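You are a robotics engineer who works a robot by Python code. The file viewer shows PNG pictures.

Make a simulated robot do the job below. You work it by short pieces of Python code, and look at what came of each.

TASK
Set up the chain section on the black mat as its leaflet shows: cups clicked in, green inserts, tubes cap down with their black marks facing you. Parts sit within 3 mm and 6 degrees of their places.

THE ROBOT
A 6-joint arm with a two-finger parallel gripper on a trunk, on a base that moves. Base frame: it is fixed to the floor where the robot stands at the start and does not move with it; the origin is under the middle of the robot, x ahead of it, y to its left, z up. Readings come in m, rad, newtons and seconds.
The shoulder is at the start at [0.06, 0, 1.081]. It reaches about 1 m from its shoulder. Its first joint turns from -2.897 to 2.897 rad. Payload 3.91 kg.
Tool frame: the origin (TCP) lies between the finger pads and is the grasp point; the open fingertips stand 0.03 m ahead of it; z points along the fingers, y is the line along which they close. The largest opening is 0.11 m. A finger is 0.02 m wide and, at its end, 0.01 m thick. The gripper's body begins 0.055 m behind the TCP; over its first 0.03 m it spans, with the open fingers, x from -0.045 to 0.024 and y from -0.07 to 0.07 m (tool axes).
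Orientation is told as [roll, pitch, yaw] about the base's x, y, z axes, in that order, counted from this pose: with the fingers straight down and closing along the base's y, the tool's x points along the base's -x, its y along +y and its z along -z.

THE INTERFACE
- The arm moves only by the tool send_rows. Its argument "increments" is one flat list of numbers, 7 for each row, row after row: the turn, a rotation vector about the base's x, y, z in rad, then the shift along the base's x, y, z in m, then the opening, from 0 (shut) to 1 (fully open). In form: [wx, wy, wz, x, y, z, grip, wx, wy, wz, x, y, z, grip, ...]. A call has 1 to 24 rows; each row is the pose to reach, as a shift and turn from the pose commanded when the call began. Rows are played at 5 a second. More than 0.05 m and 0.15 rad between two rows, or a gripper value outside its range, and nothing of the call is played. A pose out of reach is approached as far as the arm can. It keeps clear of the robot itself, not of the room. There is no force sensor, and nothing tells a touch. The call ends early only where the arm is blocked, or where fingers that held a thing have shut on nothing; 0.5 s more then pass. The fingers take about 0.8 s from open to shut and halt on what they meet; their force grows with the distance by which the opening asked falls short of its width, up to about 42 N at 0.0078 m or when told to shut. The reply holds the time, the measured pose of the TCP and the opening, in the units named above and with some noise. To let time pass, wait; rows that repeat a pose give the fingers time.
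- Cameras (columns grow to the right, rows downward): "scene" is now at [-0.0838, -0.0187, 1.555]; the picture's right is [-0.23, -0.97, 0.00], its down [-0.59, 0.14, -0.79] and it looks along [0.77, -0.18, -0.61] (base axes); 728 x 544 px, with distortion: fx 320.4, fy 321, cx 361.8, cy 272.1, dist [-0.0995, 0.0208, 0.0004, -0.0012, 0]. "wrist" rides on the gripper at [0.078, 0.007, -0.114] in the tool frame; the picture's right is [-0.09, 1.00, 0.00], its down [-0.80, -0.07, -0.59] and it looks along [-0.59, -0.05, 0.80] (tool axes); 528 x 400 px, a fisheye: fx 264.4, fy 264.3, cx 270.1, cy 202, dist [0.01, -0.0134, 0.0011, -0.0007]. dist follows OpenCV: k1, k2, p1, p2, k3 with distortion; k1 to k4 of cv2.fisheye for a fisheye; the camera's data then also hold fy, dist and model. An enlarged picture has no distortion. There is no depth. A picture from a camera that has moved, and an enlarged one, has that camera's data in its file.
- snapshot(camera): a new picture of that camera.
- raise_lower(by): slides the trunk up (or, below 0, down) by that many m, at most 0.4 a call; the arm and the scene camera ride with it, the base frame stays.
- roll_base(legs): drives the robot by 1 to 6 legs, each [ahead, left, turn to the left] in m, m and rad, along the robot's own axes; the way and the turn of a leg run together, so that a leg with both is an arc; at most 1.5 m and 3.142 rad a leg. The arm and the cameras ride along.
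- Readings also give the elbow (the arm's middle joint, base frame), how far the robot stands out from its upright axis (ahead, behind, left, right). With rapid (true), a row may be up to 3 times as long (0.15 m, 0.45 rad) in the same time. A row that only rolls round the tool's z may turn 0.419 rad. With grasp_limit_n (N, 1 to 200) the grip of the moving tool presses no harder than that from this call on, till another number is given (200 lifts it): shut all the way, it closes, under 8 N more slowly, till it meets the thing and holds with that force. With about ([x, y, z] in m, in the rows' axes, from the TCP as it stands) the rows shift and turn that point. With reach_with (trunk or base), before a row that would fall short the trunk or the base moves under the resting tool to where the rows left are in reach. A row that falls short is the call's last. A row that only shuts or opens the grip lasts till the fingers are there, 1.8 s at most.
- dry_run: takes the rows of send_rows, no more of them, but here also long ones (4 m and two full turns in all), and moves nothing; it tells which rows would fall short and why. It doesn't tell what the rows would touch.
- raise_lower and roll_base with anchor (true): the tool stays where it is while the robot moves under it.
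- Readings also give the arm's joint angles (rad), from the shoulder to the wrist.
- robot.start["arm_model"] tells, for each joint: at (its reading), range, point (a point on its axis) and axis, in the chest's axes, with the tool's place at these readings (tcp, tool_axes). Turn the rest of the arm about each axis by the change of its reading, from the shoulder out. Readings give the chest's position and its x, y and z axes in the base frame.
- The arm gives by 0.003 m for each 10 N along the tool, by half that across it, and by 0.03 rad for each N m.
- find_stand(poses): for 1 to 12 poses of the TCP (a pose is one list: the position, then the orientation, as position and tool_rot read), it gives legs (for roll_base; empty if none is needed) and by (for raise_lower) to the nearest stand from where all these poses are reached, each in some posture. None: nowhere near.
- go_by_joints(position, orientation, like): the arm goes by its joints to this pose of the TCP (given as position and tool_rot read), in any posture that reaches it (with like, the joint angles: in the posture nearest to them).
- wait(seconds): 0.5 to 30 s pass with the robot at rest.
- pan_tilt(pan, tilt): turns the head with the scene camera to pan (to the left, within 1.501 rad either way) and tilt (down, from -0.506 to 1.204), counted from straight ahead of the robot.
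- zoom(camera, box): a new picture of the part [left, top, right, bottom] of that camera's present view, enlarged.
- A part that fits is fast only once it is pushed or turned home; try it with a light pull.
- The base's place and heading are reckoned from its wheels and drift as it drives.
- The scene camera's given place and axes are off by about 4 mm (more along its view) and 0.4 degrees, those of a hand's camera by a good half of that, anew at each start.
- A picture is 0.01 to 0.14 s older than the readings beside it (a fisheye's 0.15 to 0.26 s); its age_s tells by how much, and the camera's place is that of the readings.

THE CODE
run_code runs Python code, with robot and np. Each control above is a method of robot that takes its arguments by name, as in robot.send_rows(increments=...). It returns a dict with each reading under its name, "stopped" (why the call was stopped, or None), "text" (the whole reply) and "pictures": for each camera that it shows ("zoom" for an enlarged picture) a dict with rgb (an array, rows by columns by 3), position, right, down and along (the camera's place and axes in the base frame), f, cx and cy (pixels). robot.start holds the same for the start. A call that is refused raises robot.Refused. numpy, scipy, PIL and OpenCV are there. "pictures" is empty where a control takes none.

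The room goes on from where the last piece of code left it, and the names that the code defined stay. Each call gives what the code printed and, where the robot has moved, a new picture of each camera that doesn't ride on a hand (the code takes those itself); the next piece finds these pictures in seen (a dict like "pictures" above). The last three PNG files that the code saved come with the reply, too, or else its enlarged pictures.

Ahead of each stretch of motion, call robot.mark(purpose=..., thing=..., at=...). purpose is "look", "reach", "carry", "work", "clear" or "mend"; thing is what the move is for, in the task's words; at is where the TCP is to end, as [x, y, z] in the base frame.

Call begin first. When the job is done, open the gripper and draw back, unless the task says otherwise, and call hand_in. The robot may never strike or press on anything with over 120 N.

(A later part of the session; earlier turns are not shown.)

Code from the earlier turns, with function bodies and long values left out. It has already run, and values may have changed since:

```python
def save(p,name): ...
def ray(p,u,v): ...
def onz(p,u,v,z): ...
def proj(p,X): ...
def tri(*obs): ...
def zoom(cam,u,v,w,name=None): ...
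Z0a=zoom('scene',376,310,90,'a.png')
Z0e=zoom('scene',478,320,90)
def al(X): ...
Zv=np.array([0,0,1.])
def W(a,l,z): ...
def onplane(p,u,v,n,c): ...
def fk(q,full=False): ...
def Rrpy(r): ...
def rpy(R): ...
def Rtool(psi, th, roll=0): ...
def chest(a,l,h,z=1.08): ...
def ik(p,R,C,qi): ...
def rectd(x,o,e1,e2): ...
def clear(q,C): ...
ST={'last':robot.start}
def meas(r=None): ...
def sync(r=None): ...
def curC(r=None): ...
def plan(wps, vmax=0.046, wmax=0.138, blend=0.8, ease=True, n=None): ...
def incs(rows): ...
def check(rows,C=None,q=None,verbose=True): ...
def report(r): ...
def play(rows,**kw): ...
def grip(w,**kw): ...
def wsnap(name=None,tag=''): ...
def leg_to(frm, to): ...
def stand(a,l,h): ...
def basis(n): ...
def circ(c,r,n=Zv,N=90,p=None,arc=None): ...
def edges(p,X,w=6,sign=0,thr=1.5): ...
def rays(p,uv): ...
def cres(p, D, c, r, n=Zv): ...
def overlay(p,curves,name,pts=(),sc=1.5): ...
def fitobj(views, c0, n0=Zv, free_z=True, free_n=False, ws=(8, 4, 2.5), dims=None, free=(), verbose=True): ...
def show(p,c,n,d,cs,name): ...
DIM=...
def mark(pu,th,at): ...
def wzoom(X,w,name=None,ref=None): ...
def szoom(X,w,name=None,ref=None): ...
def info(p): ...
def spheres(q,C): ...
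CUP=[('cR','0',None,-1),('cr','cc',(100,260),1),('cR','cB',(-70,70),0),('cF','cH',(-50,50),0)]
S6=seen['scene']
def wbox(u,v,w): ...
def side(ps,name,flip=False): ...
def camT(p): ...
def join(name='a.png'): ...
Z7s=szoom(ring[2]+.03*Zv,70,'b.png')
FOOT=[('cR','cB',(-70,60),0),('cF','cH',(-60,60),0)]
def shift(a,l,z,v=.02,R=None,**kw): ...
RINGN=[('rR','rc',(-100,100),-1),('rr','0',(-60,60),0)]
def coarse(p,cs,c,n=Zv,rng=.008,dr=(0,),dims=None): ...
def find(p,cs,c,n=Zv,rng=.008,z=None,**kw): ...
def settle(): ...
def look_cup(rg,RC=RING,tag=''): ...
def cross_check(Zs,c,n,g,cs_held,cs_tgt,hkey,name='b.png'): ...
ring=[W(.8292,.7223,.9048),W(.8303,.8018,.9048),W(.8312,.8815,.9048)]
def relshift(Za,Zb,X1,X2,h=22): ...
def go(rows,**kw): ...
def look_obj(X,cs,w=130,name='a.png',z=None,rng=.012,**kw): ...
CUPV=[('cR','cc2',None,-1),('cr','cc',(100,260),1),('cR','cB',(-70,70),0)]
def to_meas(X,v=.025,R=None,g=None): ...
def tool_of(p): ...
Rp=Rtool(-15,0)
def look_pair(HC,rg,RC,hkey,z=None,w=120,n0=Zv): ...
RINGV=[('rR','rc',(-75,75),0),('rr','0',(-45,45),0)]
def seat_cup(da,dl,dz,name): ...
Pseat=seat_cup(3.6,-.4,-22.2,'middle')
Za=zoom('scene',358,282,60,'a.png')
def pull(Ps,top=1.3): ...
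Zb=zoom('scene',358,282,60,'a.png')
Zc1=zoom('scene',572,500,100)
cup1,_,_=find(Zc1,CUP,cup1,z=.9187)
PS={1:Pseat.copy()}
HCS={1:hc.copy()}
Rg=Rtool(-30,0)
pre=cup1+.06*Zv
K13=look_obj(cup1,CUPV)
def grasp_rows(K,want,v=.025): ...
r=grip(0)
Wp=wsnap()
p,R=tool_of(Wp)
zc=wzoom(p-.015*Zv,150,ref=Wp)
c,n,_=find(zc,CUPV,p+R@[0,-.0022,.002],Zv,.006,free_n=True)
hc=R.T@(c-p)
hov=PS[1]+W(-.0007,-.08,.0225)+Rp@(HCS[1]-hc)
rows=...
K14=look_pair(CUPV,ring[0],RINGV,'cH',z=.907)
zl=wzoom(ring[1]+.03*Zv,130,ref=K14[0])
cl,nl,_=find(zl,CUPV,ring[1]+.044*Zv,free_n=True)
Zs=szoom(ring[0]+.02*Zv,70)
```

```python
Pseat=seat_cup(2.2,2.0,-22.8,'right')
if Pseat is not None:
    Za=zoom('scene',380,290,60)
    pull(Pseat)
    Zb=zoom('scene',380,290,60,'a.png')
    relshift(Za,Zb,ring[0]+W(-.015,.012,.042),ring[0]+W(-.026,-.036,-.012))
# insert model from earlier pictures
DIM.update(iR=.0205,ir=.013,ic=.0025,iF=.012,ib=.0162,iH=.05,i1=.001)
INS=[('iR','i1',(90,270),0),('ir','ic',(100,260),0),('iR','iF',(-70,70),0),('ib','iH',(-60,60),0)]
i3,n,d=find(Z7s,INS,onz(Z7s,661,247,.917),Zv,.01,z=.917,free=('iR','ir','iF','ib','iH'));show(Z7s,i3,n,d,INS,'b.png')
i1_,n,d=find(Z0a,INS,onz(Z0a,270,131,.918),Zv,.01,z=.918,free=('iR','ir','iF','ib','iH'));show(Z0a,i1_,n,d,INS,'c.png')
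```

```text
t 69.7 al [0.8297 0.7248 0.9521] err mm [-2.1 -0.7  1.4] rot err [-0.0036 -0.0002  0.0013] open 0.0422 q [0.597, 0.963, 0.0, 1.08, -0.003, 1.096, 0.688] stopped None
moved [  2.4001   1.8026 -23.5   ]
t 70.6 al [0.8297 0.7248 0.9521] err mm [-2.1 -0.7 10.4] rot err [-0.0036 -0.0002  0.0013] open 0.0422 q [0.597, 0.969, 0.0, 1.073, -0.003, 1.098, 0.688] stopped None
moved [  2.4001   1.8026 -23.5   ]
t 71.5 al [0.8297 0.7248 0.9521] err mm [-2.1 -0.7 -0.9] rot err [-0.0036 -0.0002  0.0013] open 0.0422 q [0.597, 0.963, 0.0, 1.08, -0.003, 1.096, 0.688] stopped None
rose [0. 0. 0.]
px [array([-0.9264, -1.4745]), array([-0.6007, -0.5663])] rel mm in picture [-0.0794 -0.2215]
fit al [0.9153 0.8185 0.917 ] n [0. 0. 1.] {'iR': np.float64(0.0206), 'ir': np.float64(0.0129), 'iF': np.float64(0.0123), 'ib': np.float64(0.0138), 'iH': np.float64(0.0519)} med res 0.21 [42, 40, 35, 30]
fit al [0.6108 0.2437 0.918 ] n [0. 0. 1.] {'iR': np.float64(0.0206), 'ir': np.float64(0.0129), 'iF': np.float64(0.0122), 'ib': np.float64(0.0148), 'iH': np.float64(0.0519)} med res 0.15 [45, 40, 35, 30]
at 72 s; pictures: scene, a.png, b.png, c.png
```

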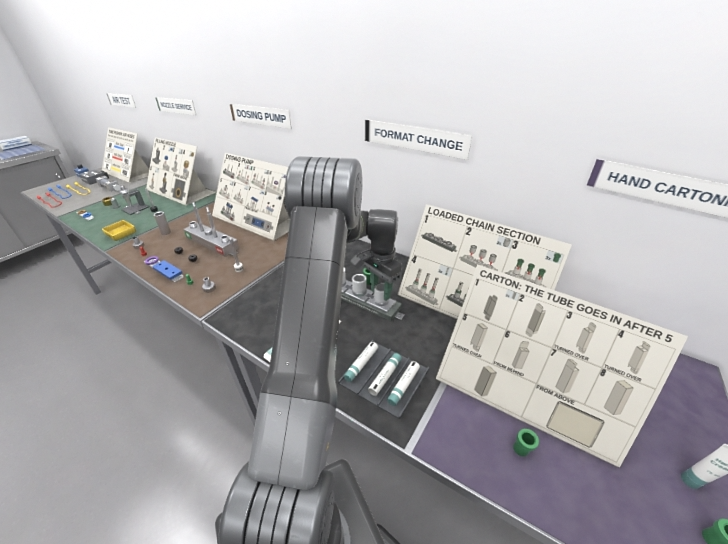

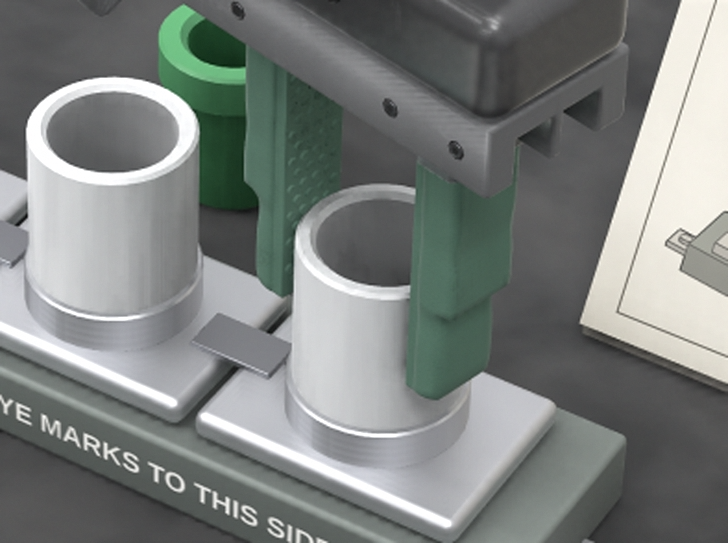

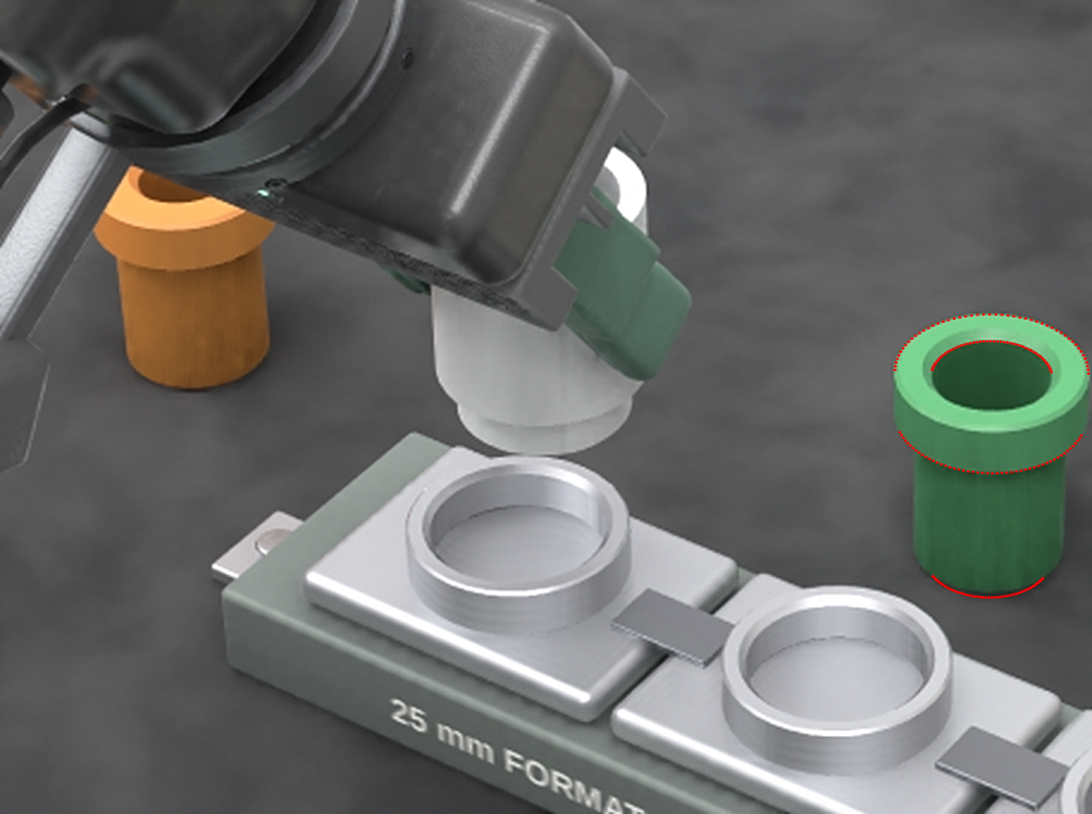

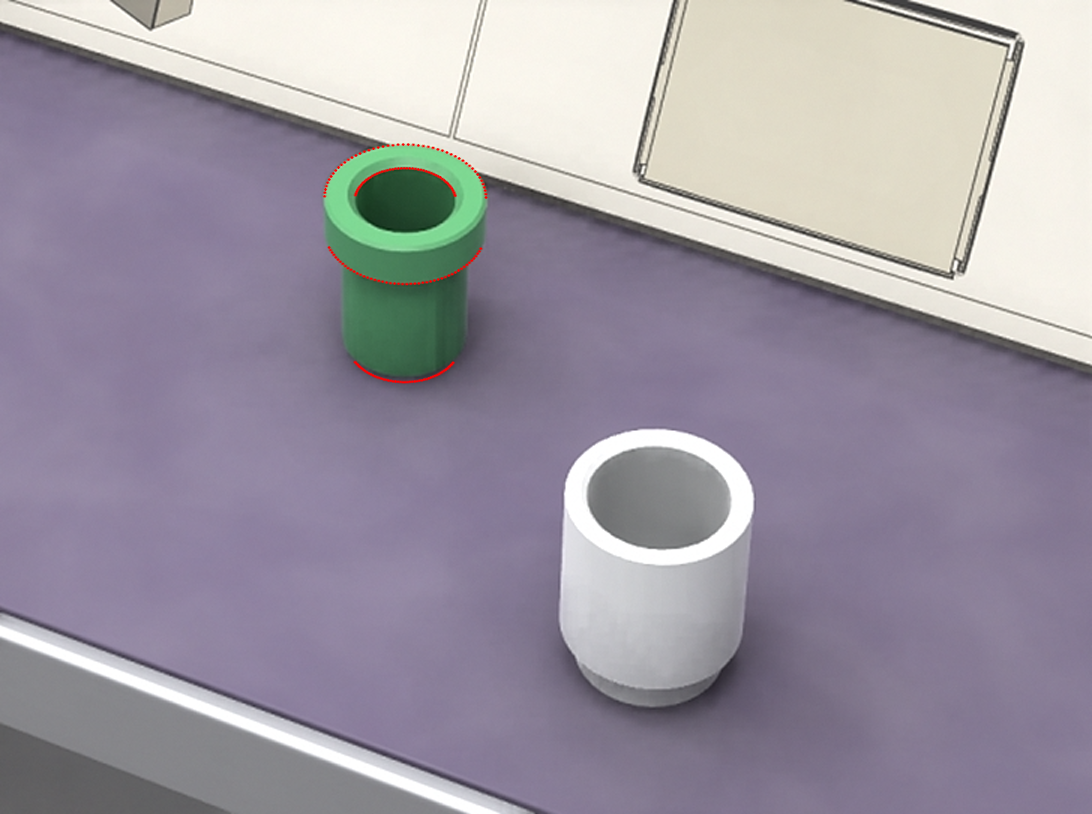

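```python
PS[0]=Pseat.copy();HCS[0]=hc.copy()
DIM.update(iR=.0206,ir=.0129,iF=.0122,ib=.0158,iH=.048)
i3,n,d=find(Z7s,INS,onz(Z7s,661,247,.915),Zv,.01,z=.915,free=('iR','ir','iF','ib','iH'))
mark('clear','cup in the right ring',Pseat+.055*Zv)
play([(Pseat,ST['R'],.06/.11)])
ins3=i3+W(.002,0,0);Rg=Rp;pre=ins3+.075*Zv
rows=plan([(Pseat+.062*Zv,None,None,.035),(pre+W(-.005,-.005,.024),None,.62),(pre,Rg,None,.025)],blend=.5)
for x in rows: print(al(x[0]))
mark('reach','green insert behind the chain section',ins3+.02*Zv)
go(rows);settle()
INSV=[('iR','i1',None,0),('ir','ic',None,1)]
K15=look_obj(ins3,INSV)
```

```text
fit al [0.9175 0.8198 0.915 ] n [0. 0. 1.] {'iR': np.float64(0.0206), 'ir': np.float64(0.013), 'iF': np.float64(0.0124), 'ib': np.float64(0.0163), 'iH': np.float64(0.0486)} med res 0.08 [42, 40, 35, 30]
t 72.3 al [0.8313 0.7247 0.9519] err mm [-0.5 -0.8  0.2] rot err [-0.0028  0.0004  0.0013] open 0.0599 q [0.599, 0.967, 0.0, 1.075, -0.002, 1.1, 0.686] stopped None
[0.8319 0.7255 0.968 ]
[0.8339 0.7277 0.9984]
[0.8505 0.7456 1.0126]
[0.8786 0.776  1.0138]
[0.905  0.8044 1.0113]
[0.9177 0.818  0.9963]
[0.9195 0.8198 0.99  ]
7 rows {'lf1': (0.17, 'grip'), 'lf2': (0.067, 'grip'), 'wall': (0.148, 'grip'), 'cream': (0.669, 'upper'), 'table': (0.152, 'grip')} q end [ 0.53  1.22  0.    0.44 -0.    1.49  0.75] max dq [0.02 0.1  0.   0.2  0.   0.1  0.02]
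t 74.1 al [0.9179 0.8201 0.9913] err mm [-1.6  0.3  1.3] rot err [-0.0028  0.0004  0.0013] open 0.0668 q [0.529, 1.213, 0.0, 0.443, -0.002, 1.485, 0.754] stopped None
t 74.6 al [0.9182 0.82   0.9911] err mm [-1.3  0.1  1.1] rot err [-0.0028  0.0004  0.0013] open 0.0668 q [0.531, 1.213, 0.0, 0.445, -0.002, 1.484, 0.754] stopped None
fit al [0.9183 0.8192 0.9192] n [0. 0. 1.] {} med res 0.31 [90, 90]
at 75 s; pictures: scene, a.png
```

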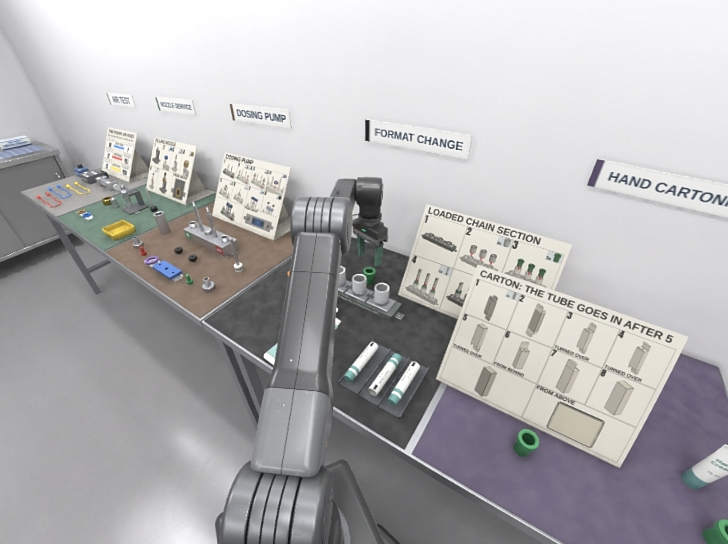

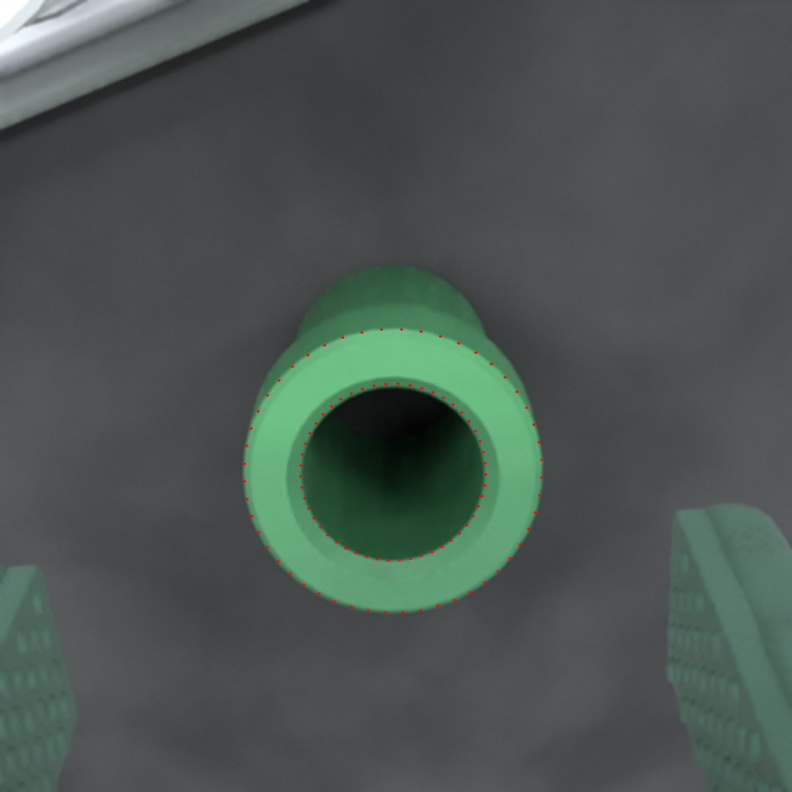

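```python
DIM.update(ib=.0162,iH=.0485,ic=.003)
c,n,d=fitobj([(K15[1],INSV+[('ib','iH',(-60,60),0)])],K15[2],free=('ic','ir'),ws=(5,3,2.5))
pt,Rt=tool_of(K15[0]);o,d1=ray(K15[1],676/1.5,511/1.5);o,d2=ray(K15[1],38/1.5,567/1.5)
s=np.linalg.lstsq(np.c_[d1,-d2],Rt[:,1]*.0668,rcond=None)[0];print('tip corners in tool',Rt.T@(o+s[0]*d1-pt),Rt.T@(o+s[1]*d2-pt))
INSV=[('iR','i1',None,0),('ir','ic',None,1),('ib','iH',(-60,60),0)]
c,n,_=fitobj([(K15[1],INSV)],K15[2],ws=(5,3,2.5));K15=(K15[0],K15[1],c)
go(grasp_rows(K15,[0,-.0022,.0195]))
Zs=szoom(ins3,60,'b.png')
```

```text
fit al [0.9182 0.8192 0.9192] n [0. 0. 1.] {'ic': np.float64(0.0018), 'ir': np.float64(0.0127)} med res 0.14 [90, 90, 30]
tip corners in tool [0.0144 0.0316 0.0231] [ 0.0141 -0.0352  0.0229]
fit al [0.9183 0.8192 0.9193] n [0. 0. 1.] {} med res 0.53 [90, 90, 30]
4 rows {'lf1': (0.272, 'fore'), 'lf2': (0.049, 'grip'), 'wall': (0.147, 'grip'), 'cream': (0.668, 'upper'), 'table': (0.121, 'grip')} q end [ 0.53  1.27  0.    0.47 -0.    1.4   0.76] max dq [0.   0.02 0.   0.01 0.   0.03 0.  ]
t 75.6 al [0.9202 0.823  0.9371] err mm [-0.8  0.  -0.1] rot err [-0.0028  0.0004  0.0013] open 0.0668 q [0.527, 1.271, 0.0, 0.475, -0.002, 1.396, 0.756] stopped None
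at 76 s; pictures: scene, b.png
```

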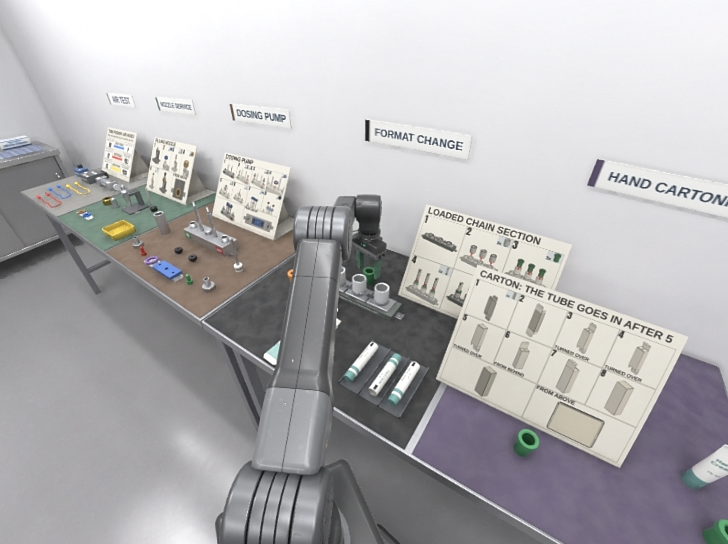

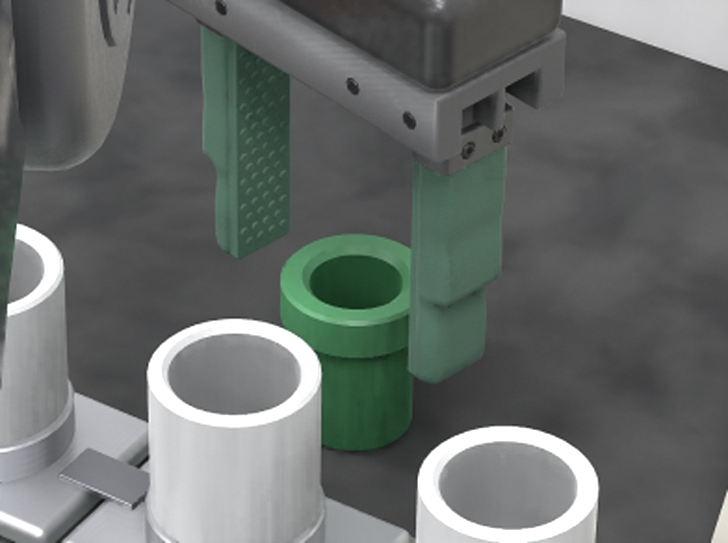

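```python
DIM.update(ic=.002,ir=.0128)
def grip_insert():
    global hc
    r=grip(0);assert .036<r['opening']<.043
    Wp=wsnap();p,R=tool_of(Wp);zc=wzoom(p-.03*Zv,150,ref=Wp)
    c,n,_=find(zc,INSV,p+R@[0,-.0022,.0195],Zv,.006,free_n=True);hc=R.T@(c-p);print(hc,R.T@n)
grip_insert()
# cup tops in commanded coordinates (as the wrist camera sees them with orientation Rp)
CC={i:PS[i]+Rp@HCS[i] for i in(0,1)};CC[2]=CC[1]+W(.0005,.08,0)
def hover_ins(i): return CC[i]+(DIM['iH']+.012)*Zv-Rp@hc
hov=hover_ins(2)
rows=plan([(ST['p']+W(-.004,.002,.095),None),(hov+W(.008,-.005,.016),Rp),(hov,Rp,None,.025)],blend=.5)
for x in rows: print(al(x[0]))
mark('carry','green insert to the left cup',hov-.048*Zv)
go(rows);settle()
CUPT=[('cR','cc2',(-100,100),-1),('cr','cc',(-50,50),1)]
CUPS=[('cR','cc2',(-120,120),-1),('cr','cc',(-60,60),1)]
INSS=[('iR','iF',(-80,30),0),('ib','iH',(-65,65),0)]
def look_ins(i):
    K=look_pair(INSV,CC[i]+W(-.001,0,0),CUPT,'iH')
    j=1 if i!=1 else 0
    Zs=szoom(CC[i]+.02*Zv,70);ds,dw,gs=cross_check(Zs,K[3],K[4],K[5],INSS,CUPS,'iH')
    return K
K16=look_ins(2)
zl=wzoom(CC[1]-.01*Zv,130,ref=K16[0]);cl,nl,_=find(zl,CUPV,CC[1],free_n=True)
```

```text
t 76.6 al [0.9205 0.8233 0.9369] err mm [-0.5  0.4 -0.3] rot err [0.0011 0.007  0.0003] open 0.0396 q [0.527, 1.274, 0.0, 0.468, -0.002, 1.401, 0.757] stopped None
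fit al [0.9204 0.8208 0.9182] n [0.0008 0.0053 1.    ] {} med res 0.26 [89, 90, 30]
[-0.0006 -0.0021  0.0199] [ 0.0051  0.001  -1.    ]
[0.9201 0.8234 0.9566]
[0.9181 0.8244 0.9949]
[0.909  0.8304 1.0254]
[0.8836 0.8478 1.0379]
[0.8542 0.8679 1.0419]
[0.8348 0.8809 1.0347]
[0.831  0.8834 1.0303]
7 rows {'lf1': (0.275, 'fore'), 'lf2': (0.056, 'grip'), 'wall': (0.147, 'grip'), 'cream': (0.668, 'upper'), 'table': (0.141, 'grip')} q end [ 0.39  1.03  0.    0.7  -0.    1.41  0.9 ] max dq [0.05 0.06 0.   0.1  0.   0.07 0.05]
t 78.5 al [0.8318 0.8823 1.0304] err mm [ 0.8 -1.1  0.1] rot err [0.0011 0.007  0.0003] open 0.0396 q [0.391, 1.031, 0.0, 0.7, 0.0, 1.412, 0.892] stopped None
t 79.0 al [0.8318 0.8824 1.0306] err mm [ 0.7 -1.   0.3] rot err [0.0011 0.007  0.0003] open 0.0396 q [0.391, 1.031, 0.0, 0.7, 0.0, 1.412, 0.892] stopped None
fit al [0.831  0.8798 1.012 ] n [0.0008 0.0052 1.    ] {} med res 0.36 [90, 80, 30]
fit al [0.8306 0.8807 0.9507] n [0. 0. 1.] {} med res 0.27 [47, 25]
in tool [-0.0005 -0.0021  0.0197] target - foot (a,l,z mm) [ -0.3   1.1 -12.8] if upright [ -0.3   0.9 -12.8]
fit al [0.8275 0.8797 0.9507] n [0. 0. 1.] {} med res 0.27 [60, 30]
fit al [0.8258 0.8757 1.012 ] n [0.0008 0.0052 1.    ] {} med res 0.34 [25, 32]
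scene [  1.7   4.2 -12.8] wrist [ -0.3   1.1 -12.8] lateral diff 1.2 lat dir [-0.6155  0.7881 -0.    ] scene offset [-3.2 -1.   0. ]
fit al [0.8298 0.8012 0.9522] n [ 0.0106 -0.0015  0.9999] {} med res 0.18 [83, 40, 35]
at 79 s; pictures: scene, a.png, b.png
```

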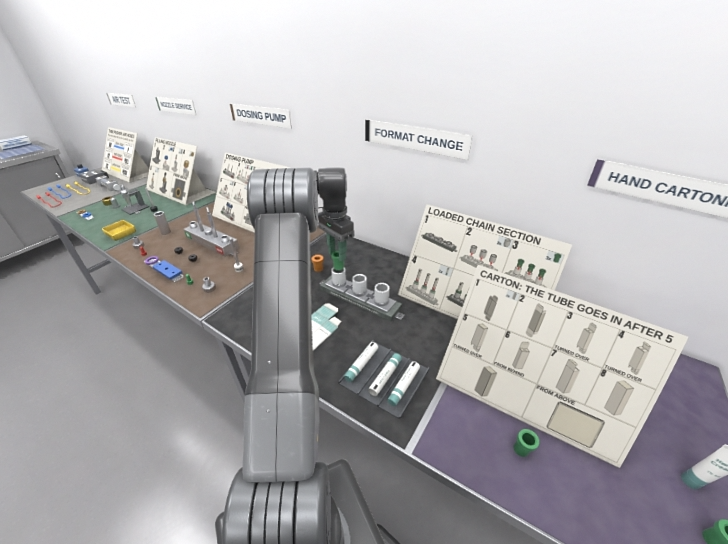

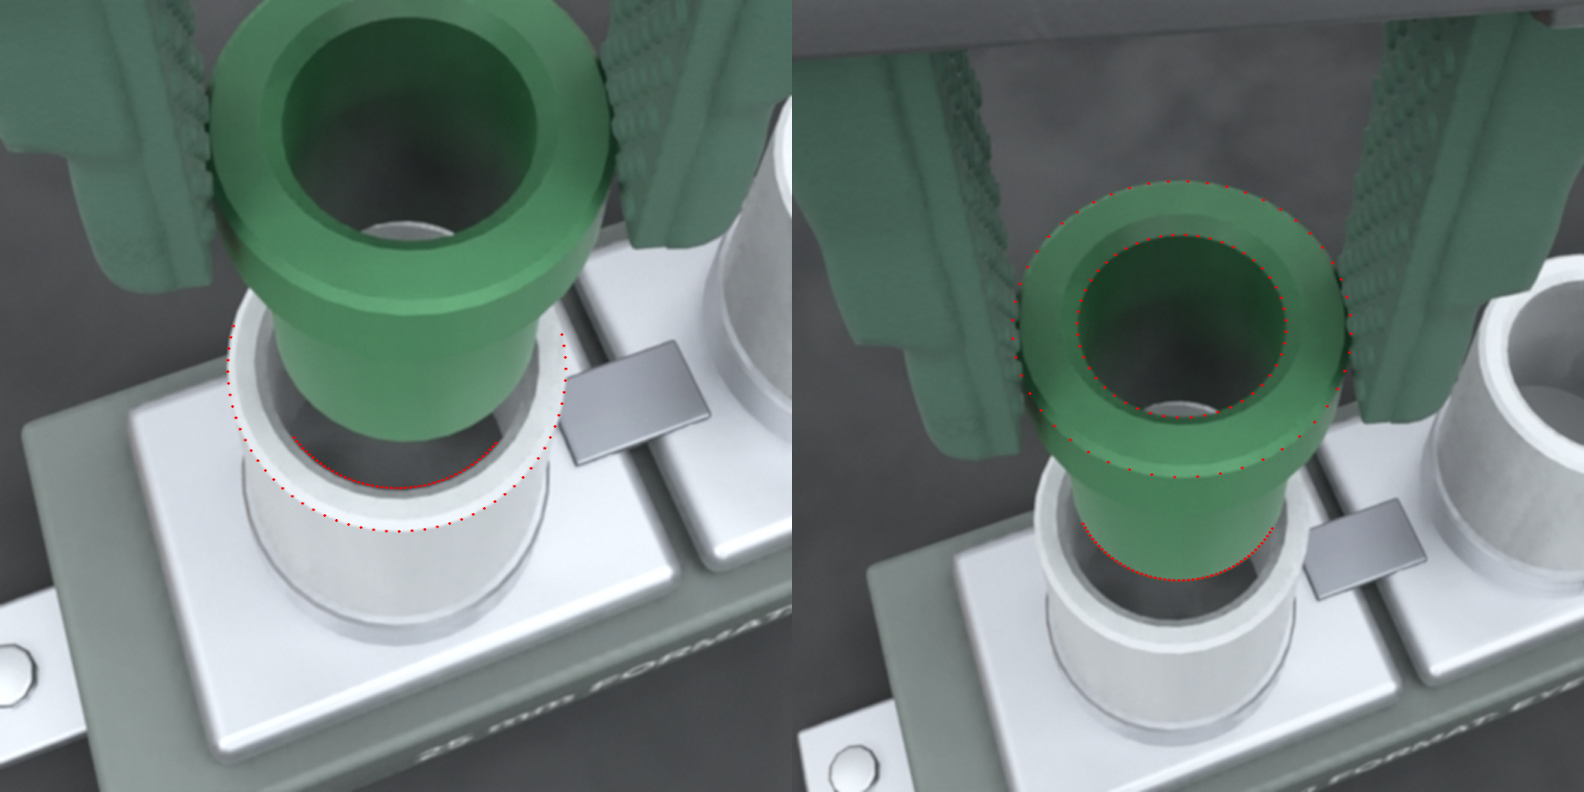

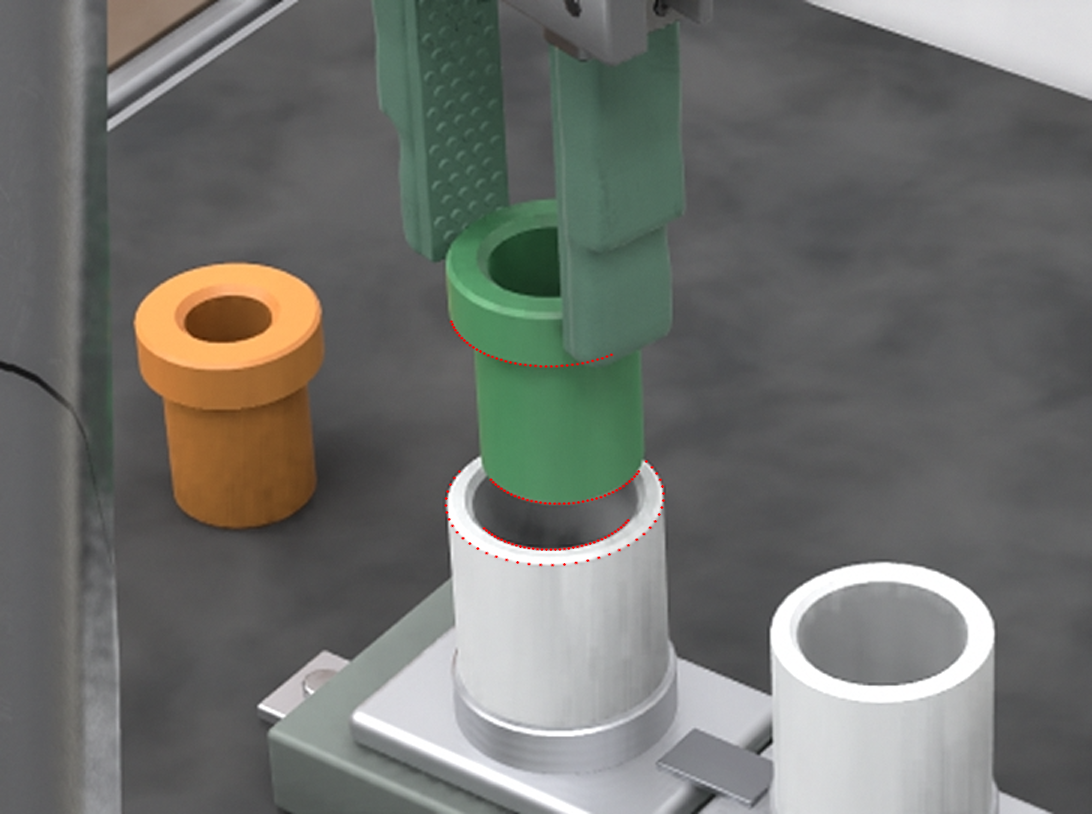

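```python
def fuse(ds,dw,g,Zs,Wp):
    vs=g-Zs['position'];vs=vs/-vs[2];vw=g-Wp['position'];vw=vw/-vw[2]
    e=(vs-vw)[:2];t=-((ds-dw)[:2]@e)/(e@e);a=ds+t*vs;b=dw+t*vw
    out=al(.35*a+.65*b)*1000;print('fused',out.round(1),'miss',round(np.linalg.norm(a-b)*1000,2));return out
def seat_ins(da,dl,gap):
    P=ST['p'].copy();M=meas()[0];Pe=P+W(da,dl,gap)/1000
    play(plan([(Pe+.003*Zv,None,None,.007),(Pe-.010*Zv,None,None,.007)],blend=.2));d=al(meas()[0]-M)*1000;print('moved',d)
    if d[2]>gap-10+3.5: print('not in');return None
    Ps=Pe-.0363*Zv
    play(plan([(Ps+.002*Zv,None,None,.012),(Ps-.007*Zv,None,None,.005)],blend=.3));print('moved',al(meas()[0]-M)*1000,'expected',gap-36.3)
    return Ps
Pseat=seat_ins(-1.5,1.5,-9.6)
Za=zoom('scene',338,270,60,'a.png')
```

```text
t 80.2 al [0.8286 0.8843 1.0111] err mm [-1.  -0.6  0.4] rot err [-0.0034  0.0012  0.0013] open 0.0396 q [0.386, 1.044, 0.0, 0.733, -0.003, 1.365, 0.897] stopped None
moved [ -3.2069   1.9121 -19.5   ]
t 81.6 al [0.8276 0.8845 0.9838] err mm [-1.9 -0.3  6.4] rot err [-0.0034  0.0012  0.0013] open 0.0396 q [0.386, 1.073, 0.0, 0.754, -0.003, 1.312, 0.899] stopped None
moved [ -4.1758   2.1593 -46.8   ] expected -45.9
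at 82 s; pictures: scene, a.png
```

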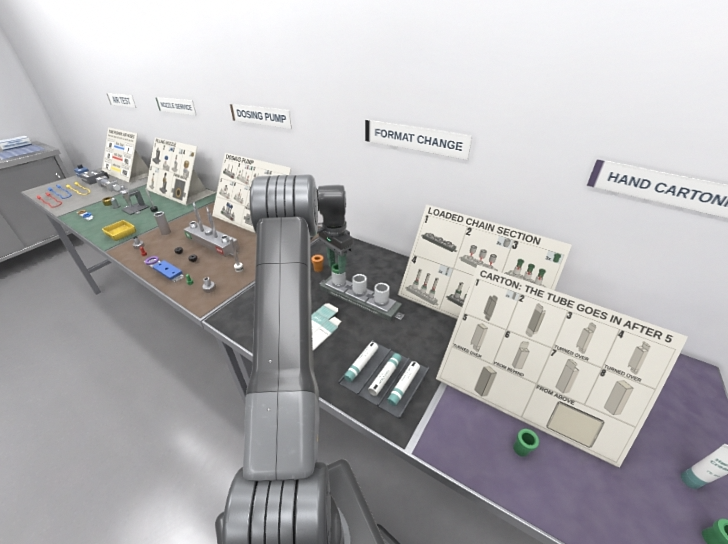

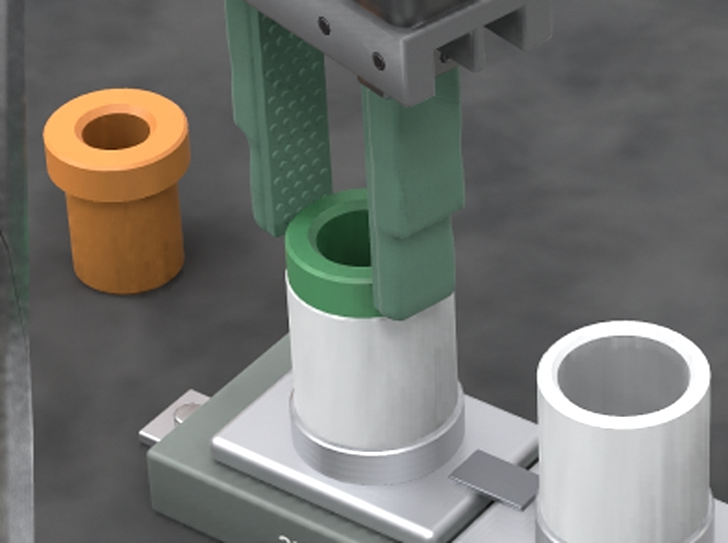

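```python
Pseat=Pseat-.0008*Zv
def pull(Ps,top=1.3,thing='cup'):
    M=meas()[0];mark('work',thing+': light pull to check the fit',Ps)
    play([(Ps+d*Zv/1000,ST['R'],0) for d in (-3,0,top)]);print('rose',al(meas()[0]-M)*1000)
pull(Pseat,1.6,'green insert')
Zb=zoom('scene',338,270,60,'a.png')
relshift(Za,Zb,CC[2]+W(-.01,-.035,.03),ring[2]+W(-.026,-.036,-.012))
Zi=zoom('scene',527,440,100);ins1,n,d=find(Zi,INS,onz(S6,528,437,.915),Zv,.01,z=.915);show(Zi,ins1,n,d,INS,'b.png')
Zi=zoom('scene',700,520,90,'c.png');print(al(onz(S6,724,530,.915)),al(onz(Z0e,360,305,.918)))
```

```text
t 82.6 al [0.8282 0.8843 0.9845] err mm [-1.3 -0.6 -0.7] rot err [-0.0046  0.0029  0.0013] open 0.0396 q [0.386, 1.07, 0.0, 0.757, -0.003, 1.314, 0.899] stopped None
rose [ 0.6099 -0.2794  0.7   ]
px [array([-0.5795, -4.0125]), array([-0.4175, -0.9368])] rel mm in picture [-0.0407 -0.7731]
fit al [0.6135 0.2502 0.915 ] n [0. 0. 1.] {} med res 0.41 [45, 40, 34, 30]
[ 0.6225 -0.078   0.915 ] [ 0.6226 -0.096   0.918 ]
at 83 s; pictures: scene, a.png, b.png, c.png
```

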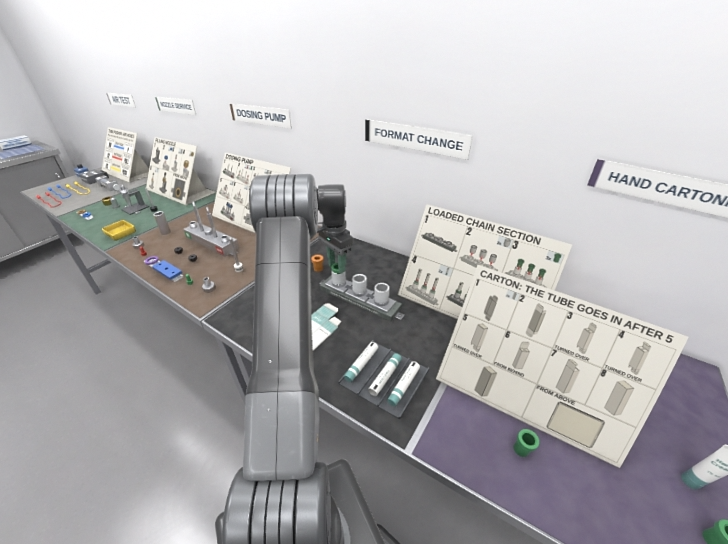

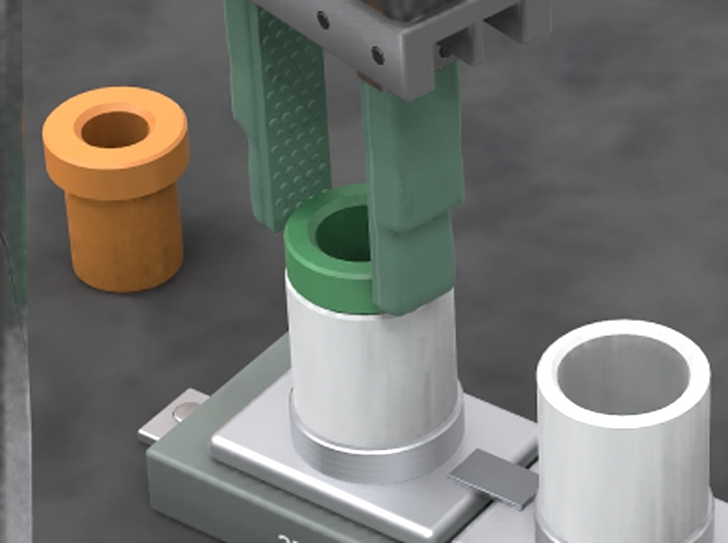

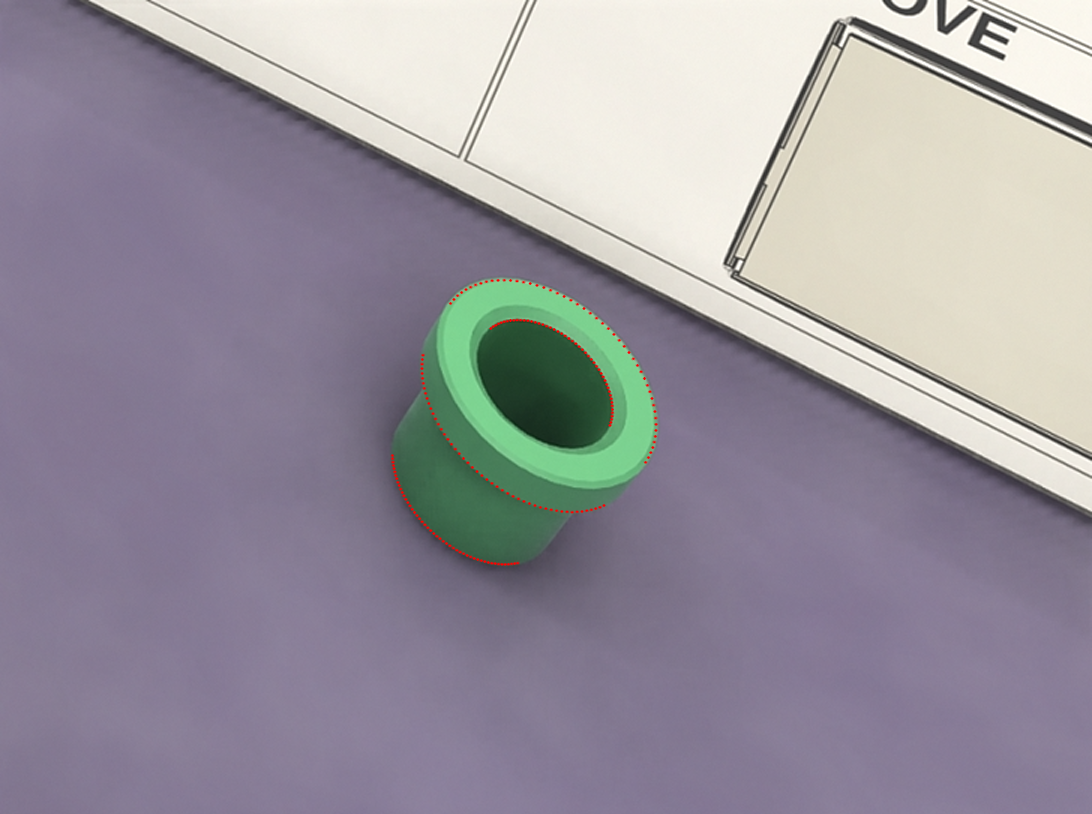

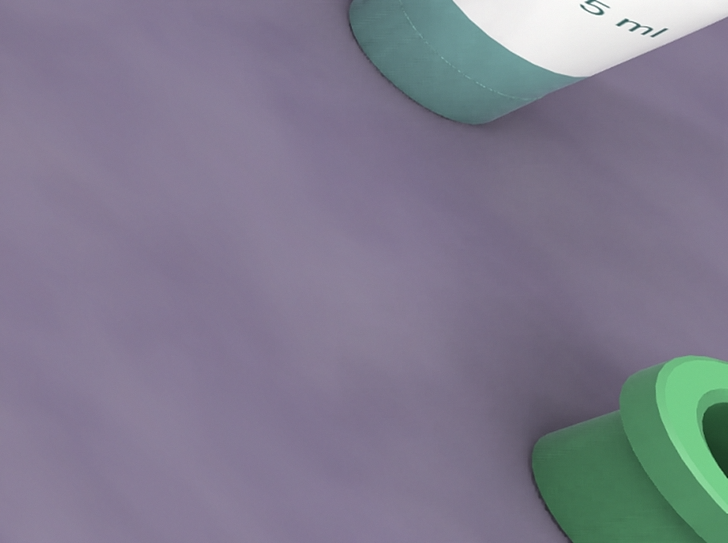

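```python
IS={2:(Pseat.copy(),hc.copy())}
mark('work','green insert: seat it in the left cup',Pseat)
play([(Pseat-.002*Zv,ST['R'],0)])
mark('clear','green insert in the left cup',Pseat+.04*Zv)
play([(Pseat+.0005*Zv,ST['R'],.058/.11)])
Rg=Rtool(-25,0);pre=ins1+.075*Zv
rows=plan([(Pseat+.048*Zv,None,None,.035),(W(.63,.55,1.03),Rtool(-20,0),.62),(pre+W(.0,.015,.03),Rg),(pre,Rg,None,.025)],blend=.6)
mark('reach','green insert before the carton leaflet',ins1+.02*Zv)
go(rows);settle()
K17=look_obj(ins1+.003*Zv,INSV)
```

```text
t 83.1 al [0.829  0.885  0.9841] err mm [-0.5  0.2  2.5] rot err [-0.0034  0.0012  0.0013] open 0.0396 q [0.386, 1.072, 0.0, 0.757, -0.003, 1.311, 0.899] stopped None
t 83.7 al [0.8279 0.8845 0.9843] err mm [-1.7 -0.4  0.2] rot err [-0.0046  0.0029  0.0013] open 0.0578 q [0.386, 1.068, 0.0, 0.761, -0.003, 1.312, 0.899] stopped None
19 rows {'lf1': (0.086, 'grip'), 'lf2': (0.173, 'grip'), 'wall': (0.238, 'grip'), 'cream': (0.246, 'grip'), 'table': (0.174, 'grip')} q end [ 1.52  0.63  0.    1.61  0.    0.9  -0.06] max dq [0.12 0.08 0.   0.16 0.   0.08 0.1 ]
t 88.4 al [0.6129 0.2509 0.9904] err mm [-0.6  0.7  0.4] rot err [-0.004  -0.0031  0.0038] open 0.0687 q [1.511, 0.625, 0.0, 1.614, -0.002, 0.899, -0.058] stopped None
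t 88.9 al [0.6129 0.2508 0.9904] err mm [-0.5  0.7  0.4] rot err [-0.004  -0.0031  0.0038] open 0.0687 q [1.511, 0.625, 0.0, 1.614, -0.002, 0.899, -0.058] stopped None
fit al [0.6131 0.2482 0.918 ] n [0. 0. 1.] {} med res 0.36 [90, 90, 30]
at 89 s; pictures: scene, a.png
```

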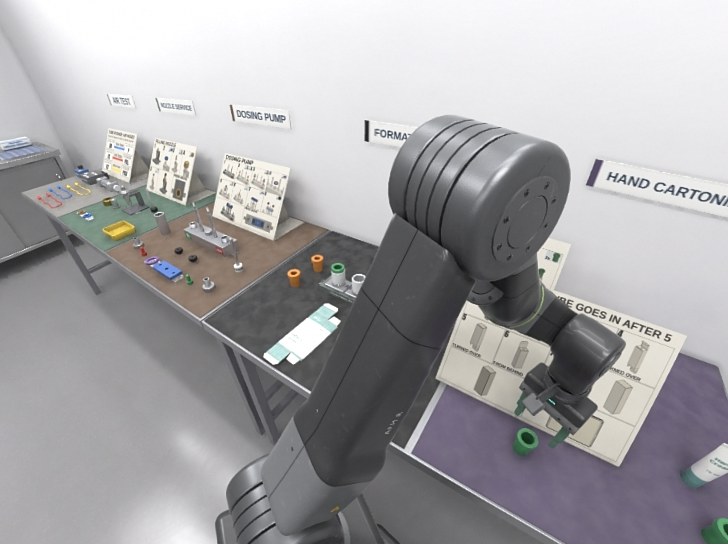

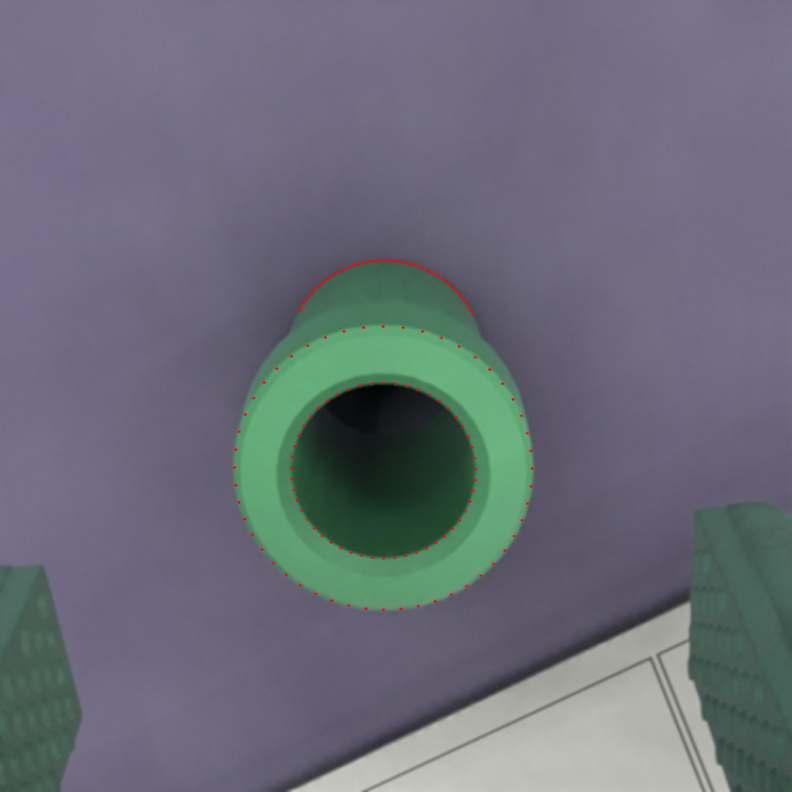

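```python
def look_ins(i):
    K=look_pair(INSV,CC[i]+W(-.001,0,0),CUPT,'iH')
    Zs=szoom(CC[i]+.02*Zv,70);ds,dw,gs=cross_check(Zs,K[3],K[4],K[5],INSS,CUPS,'iH')
    return K,fuse(ds,dw,K[5],Zs,K[0])
go(grasp_rows(K17,[0,-.0022,.0198]));grip_insert()
hov=hover_ins(1)+W(-.001,.001,.002)
rows=plan([(ST['p']+W(-.004,.01,.09),None),(W(.65,.57,1.052),Rtool(-19,0)),(hov+W(-.008,-.008,.02),Rp),(hov,Rp,None,.025)],blend=.6)
mark('carry','green insert to the middle cup',hov-.048*Zv)
go(rows);settle()
K18,dd=look_ins(1)
```

```text
4 rows {'lf1': (0.06, 'grip'), 'lf2': (0.258, 'grip'), 'wall': (0.431, 'fore'), 'cream': (0.242, 'grip'), 'table': (0.121, 'grip')} q end [ 1.51  0.73  0.    1.64 -0.    0.77 -0.05] max dq [0.   0.04 0.   0.01 0.   0.05 0.  ]
t 90.0 al [0.6135 0.252  0.9371] err mm [-0.4  1.7  0.3] rot err [-0.0022 -0.0022  0.0038] open 0.0687 q [1.508, 0.724, 0.0, 1.644, -0.002, 0.771, -0.052] stopped None
t 91.3 al [0.6145 0.2513 0.9376] err mm [0.5 0.9 0.8] rot err [ 0.0027  0.0013 -0.0032] open 0.0397 q [1.51, 0.724, 0.0, 1.641, 0.0, 0.778, -0.051] stopped None
fit al [0.6116 0.2492 0.918 ] n [0.0033 0.0038 1.    ] {} med res 0.41 [90, 90, 30]
[ 0.0003 -0.0021  0.0203] [ 0.0033  0.0049 -1.    ]
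18 rows {'lf1': (0.072, 'grip'), 'lf2': (0.154, 'grip'), 'wall': (0.237, 'grip'), 'cream': (0.245, 'grip'), 'table': (0.142, 'grip')} q end [ 0.48  0.94  0.    0.88 -0.    1.32  0.8 ] max dq [0.11 0.08 0.   0.14 0.   0.09 0.09]
t 96.1 al [0.8281 0.8053 1.0322] err mm [-2.3  1.2 -0.5] rot err [-0.001  -0.002  -0.0037] open 0.0397 q [0.485, 0.93, 0.0, 0.892, -0.002, 1.316, 0.801] stopped None
t 96.6 al [0.8283 0.8041 1.0324] err mm [-2.1 -0.  -0.3] rot err [-0.001  -0.002  -0.0037] open 0.0397 q [0.485, 0.929, 0.0, 0.895, -0.002, 1.316, 0.801] stopped None
fit al [0.8283 0.8031 1.0136] n [-0.0007  0.006   1.    ] {} med res 0.33 [90, 80, 30]
fit al [0.831  0.8023 0.9504] n [0. 0. 1.] {} med res 0.32 [48, 25]
in tool [ 0.0004 -0.0021  0.0201] target - foot (a,l,z mm) [  2.7  -0.5 -14.7] if upright [  2.7  -0.8 -14.7]
fit al [0.8274 0.8007 0.9504] n [0. 0. 1.] {} med res 0.43 [60, 30]
fit al [0.8231 0.7992 1.0136] n [-0.0007  0.006   1.    ] {} med res 0.26 [26, 32]
scene [  4.3   1.7 -14.7] wrist [  2.7  -0.5 -14.7] lateral diff 1.02 lat dir [-0.5502  0.835  -0.    ] scene offset [-3.6 -1.6  0. ]
fused [  1.7  -0.1 -12.2] miss 0.18
at 97 s; pictures: scene, a.png, b.png
```

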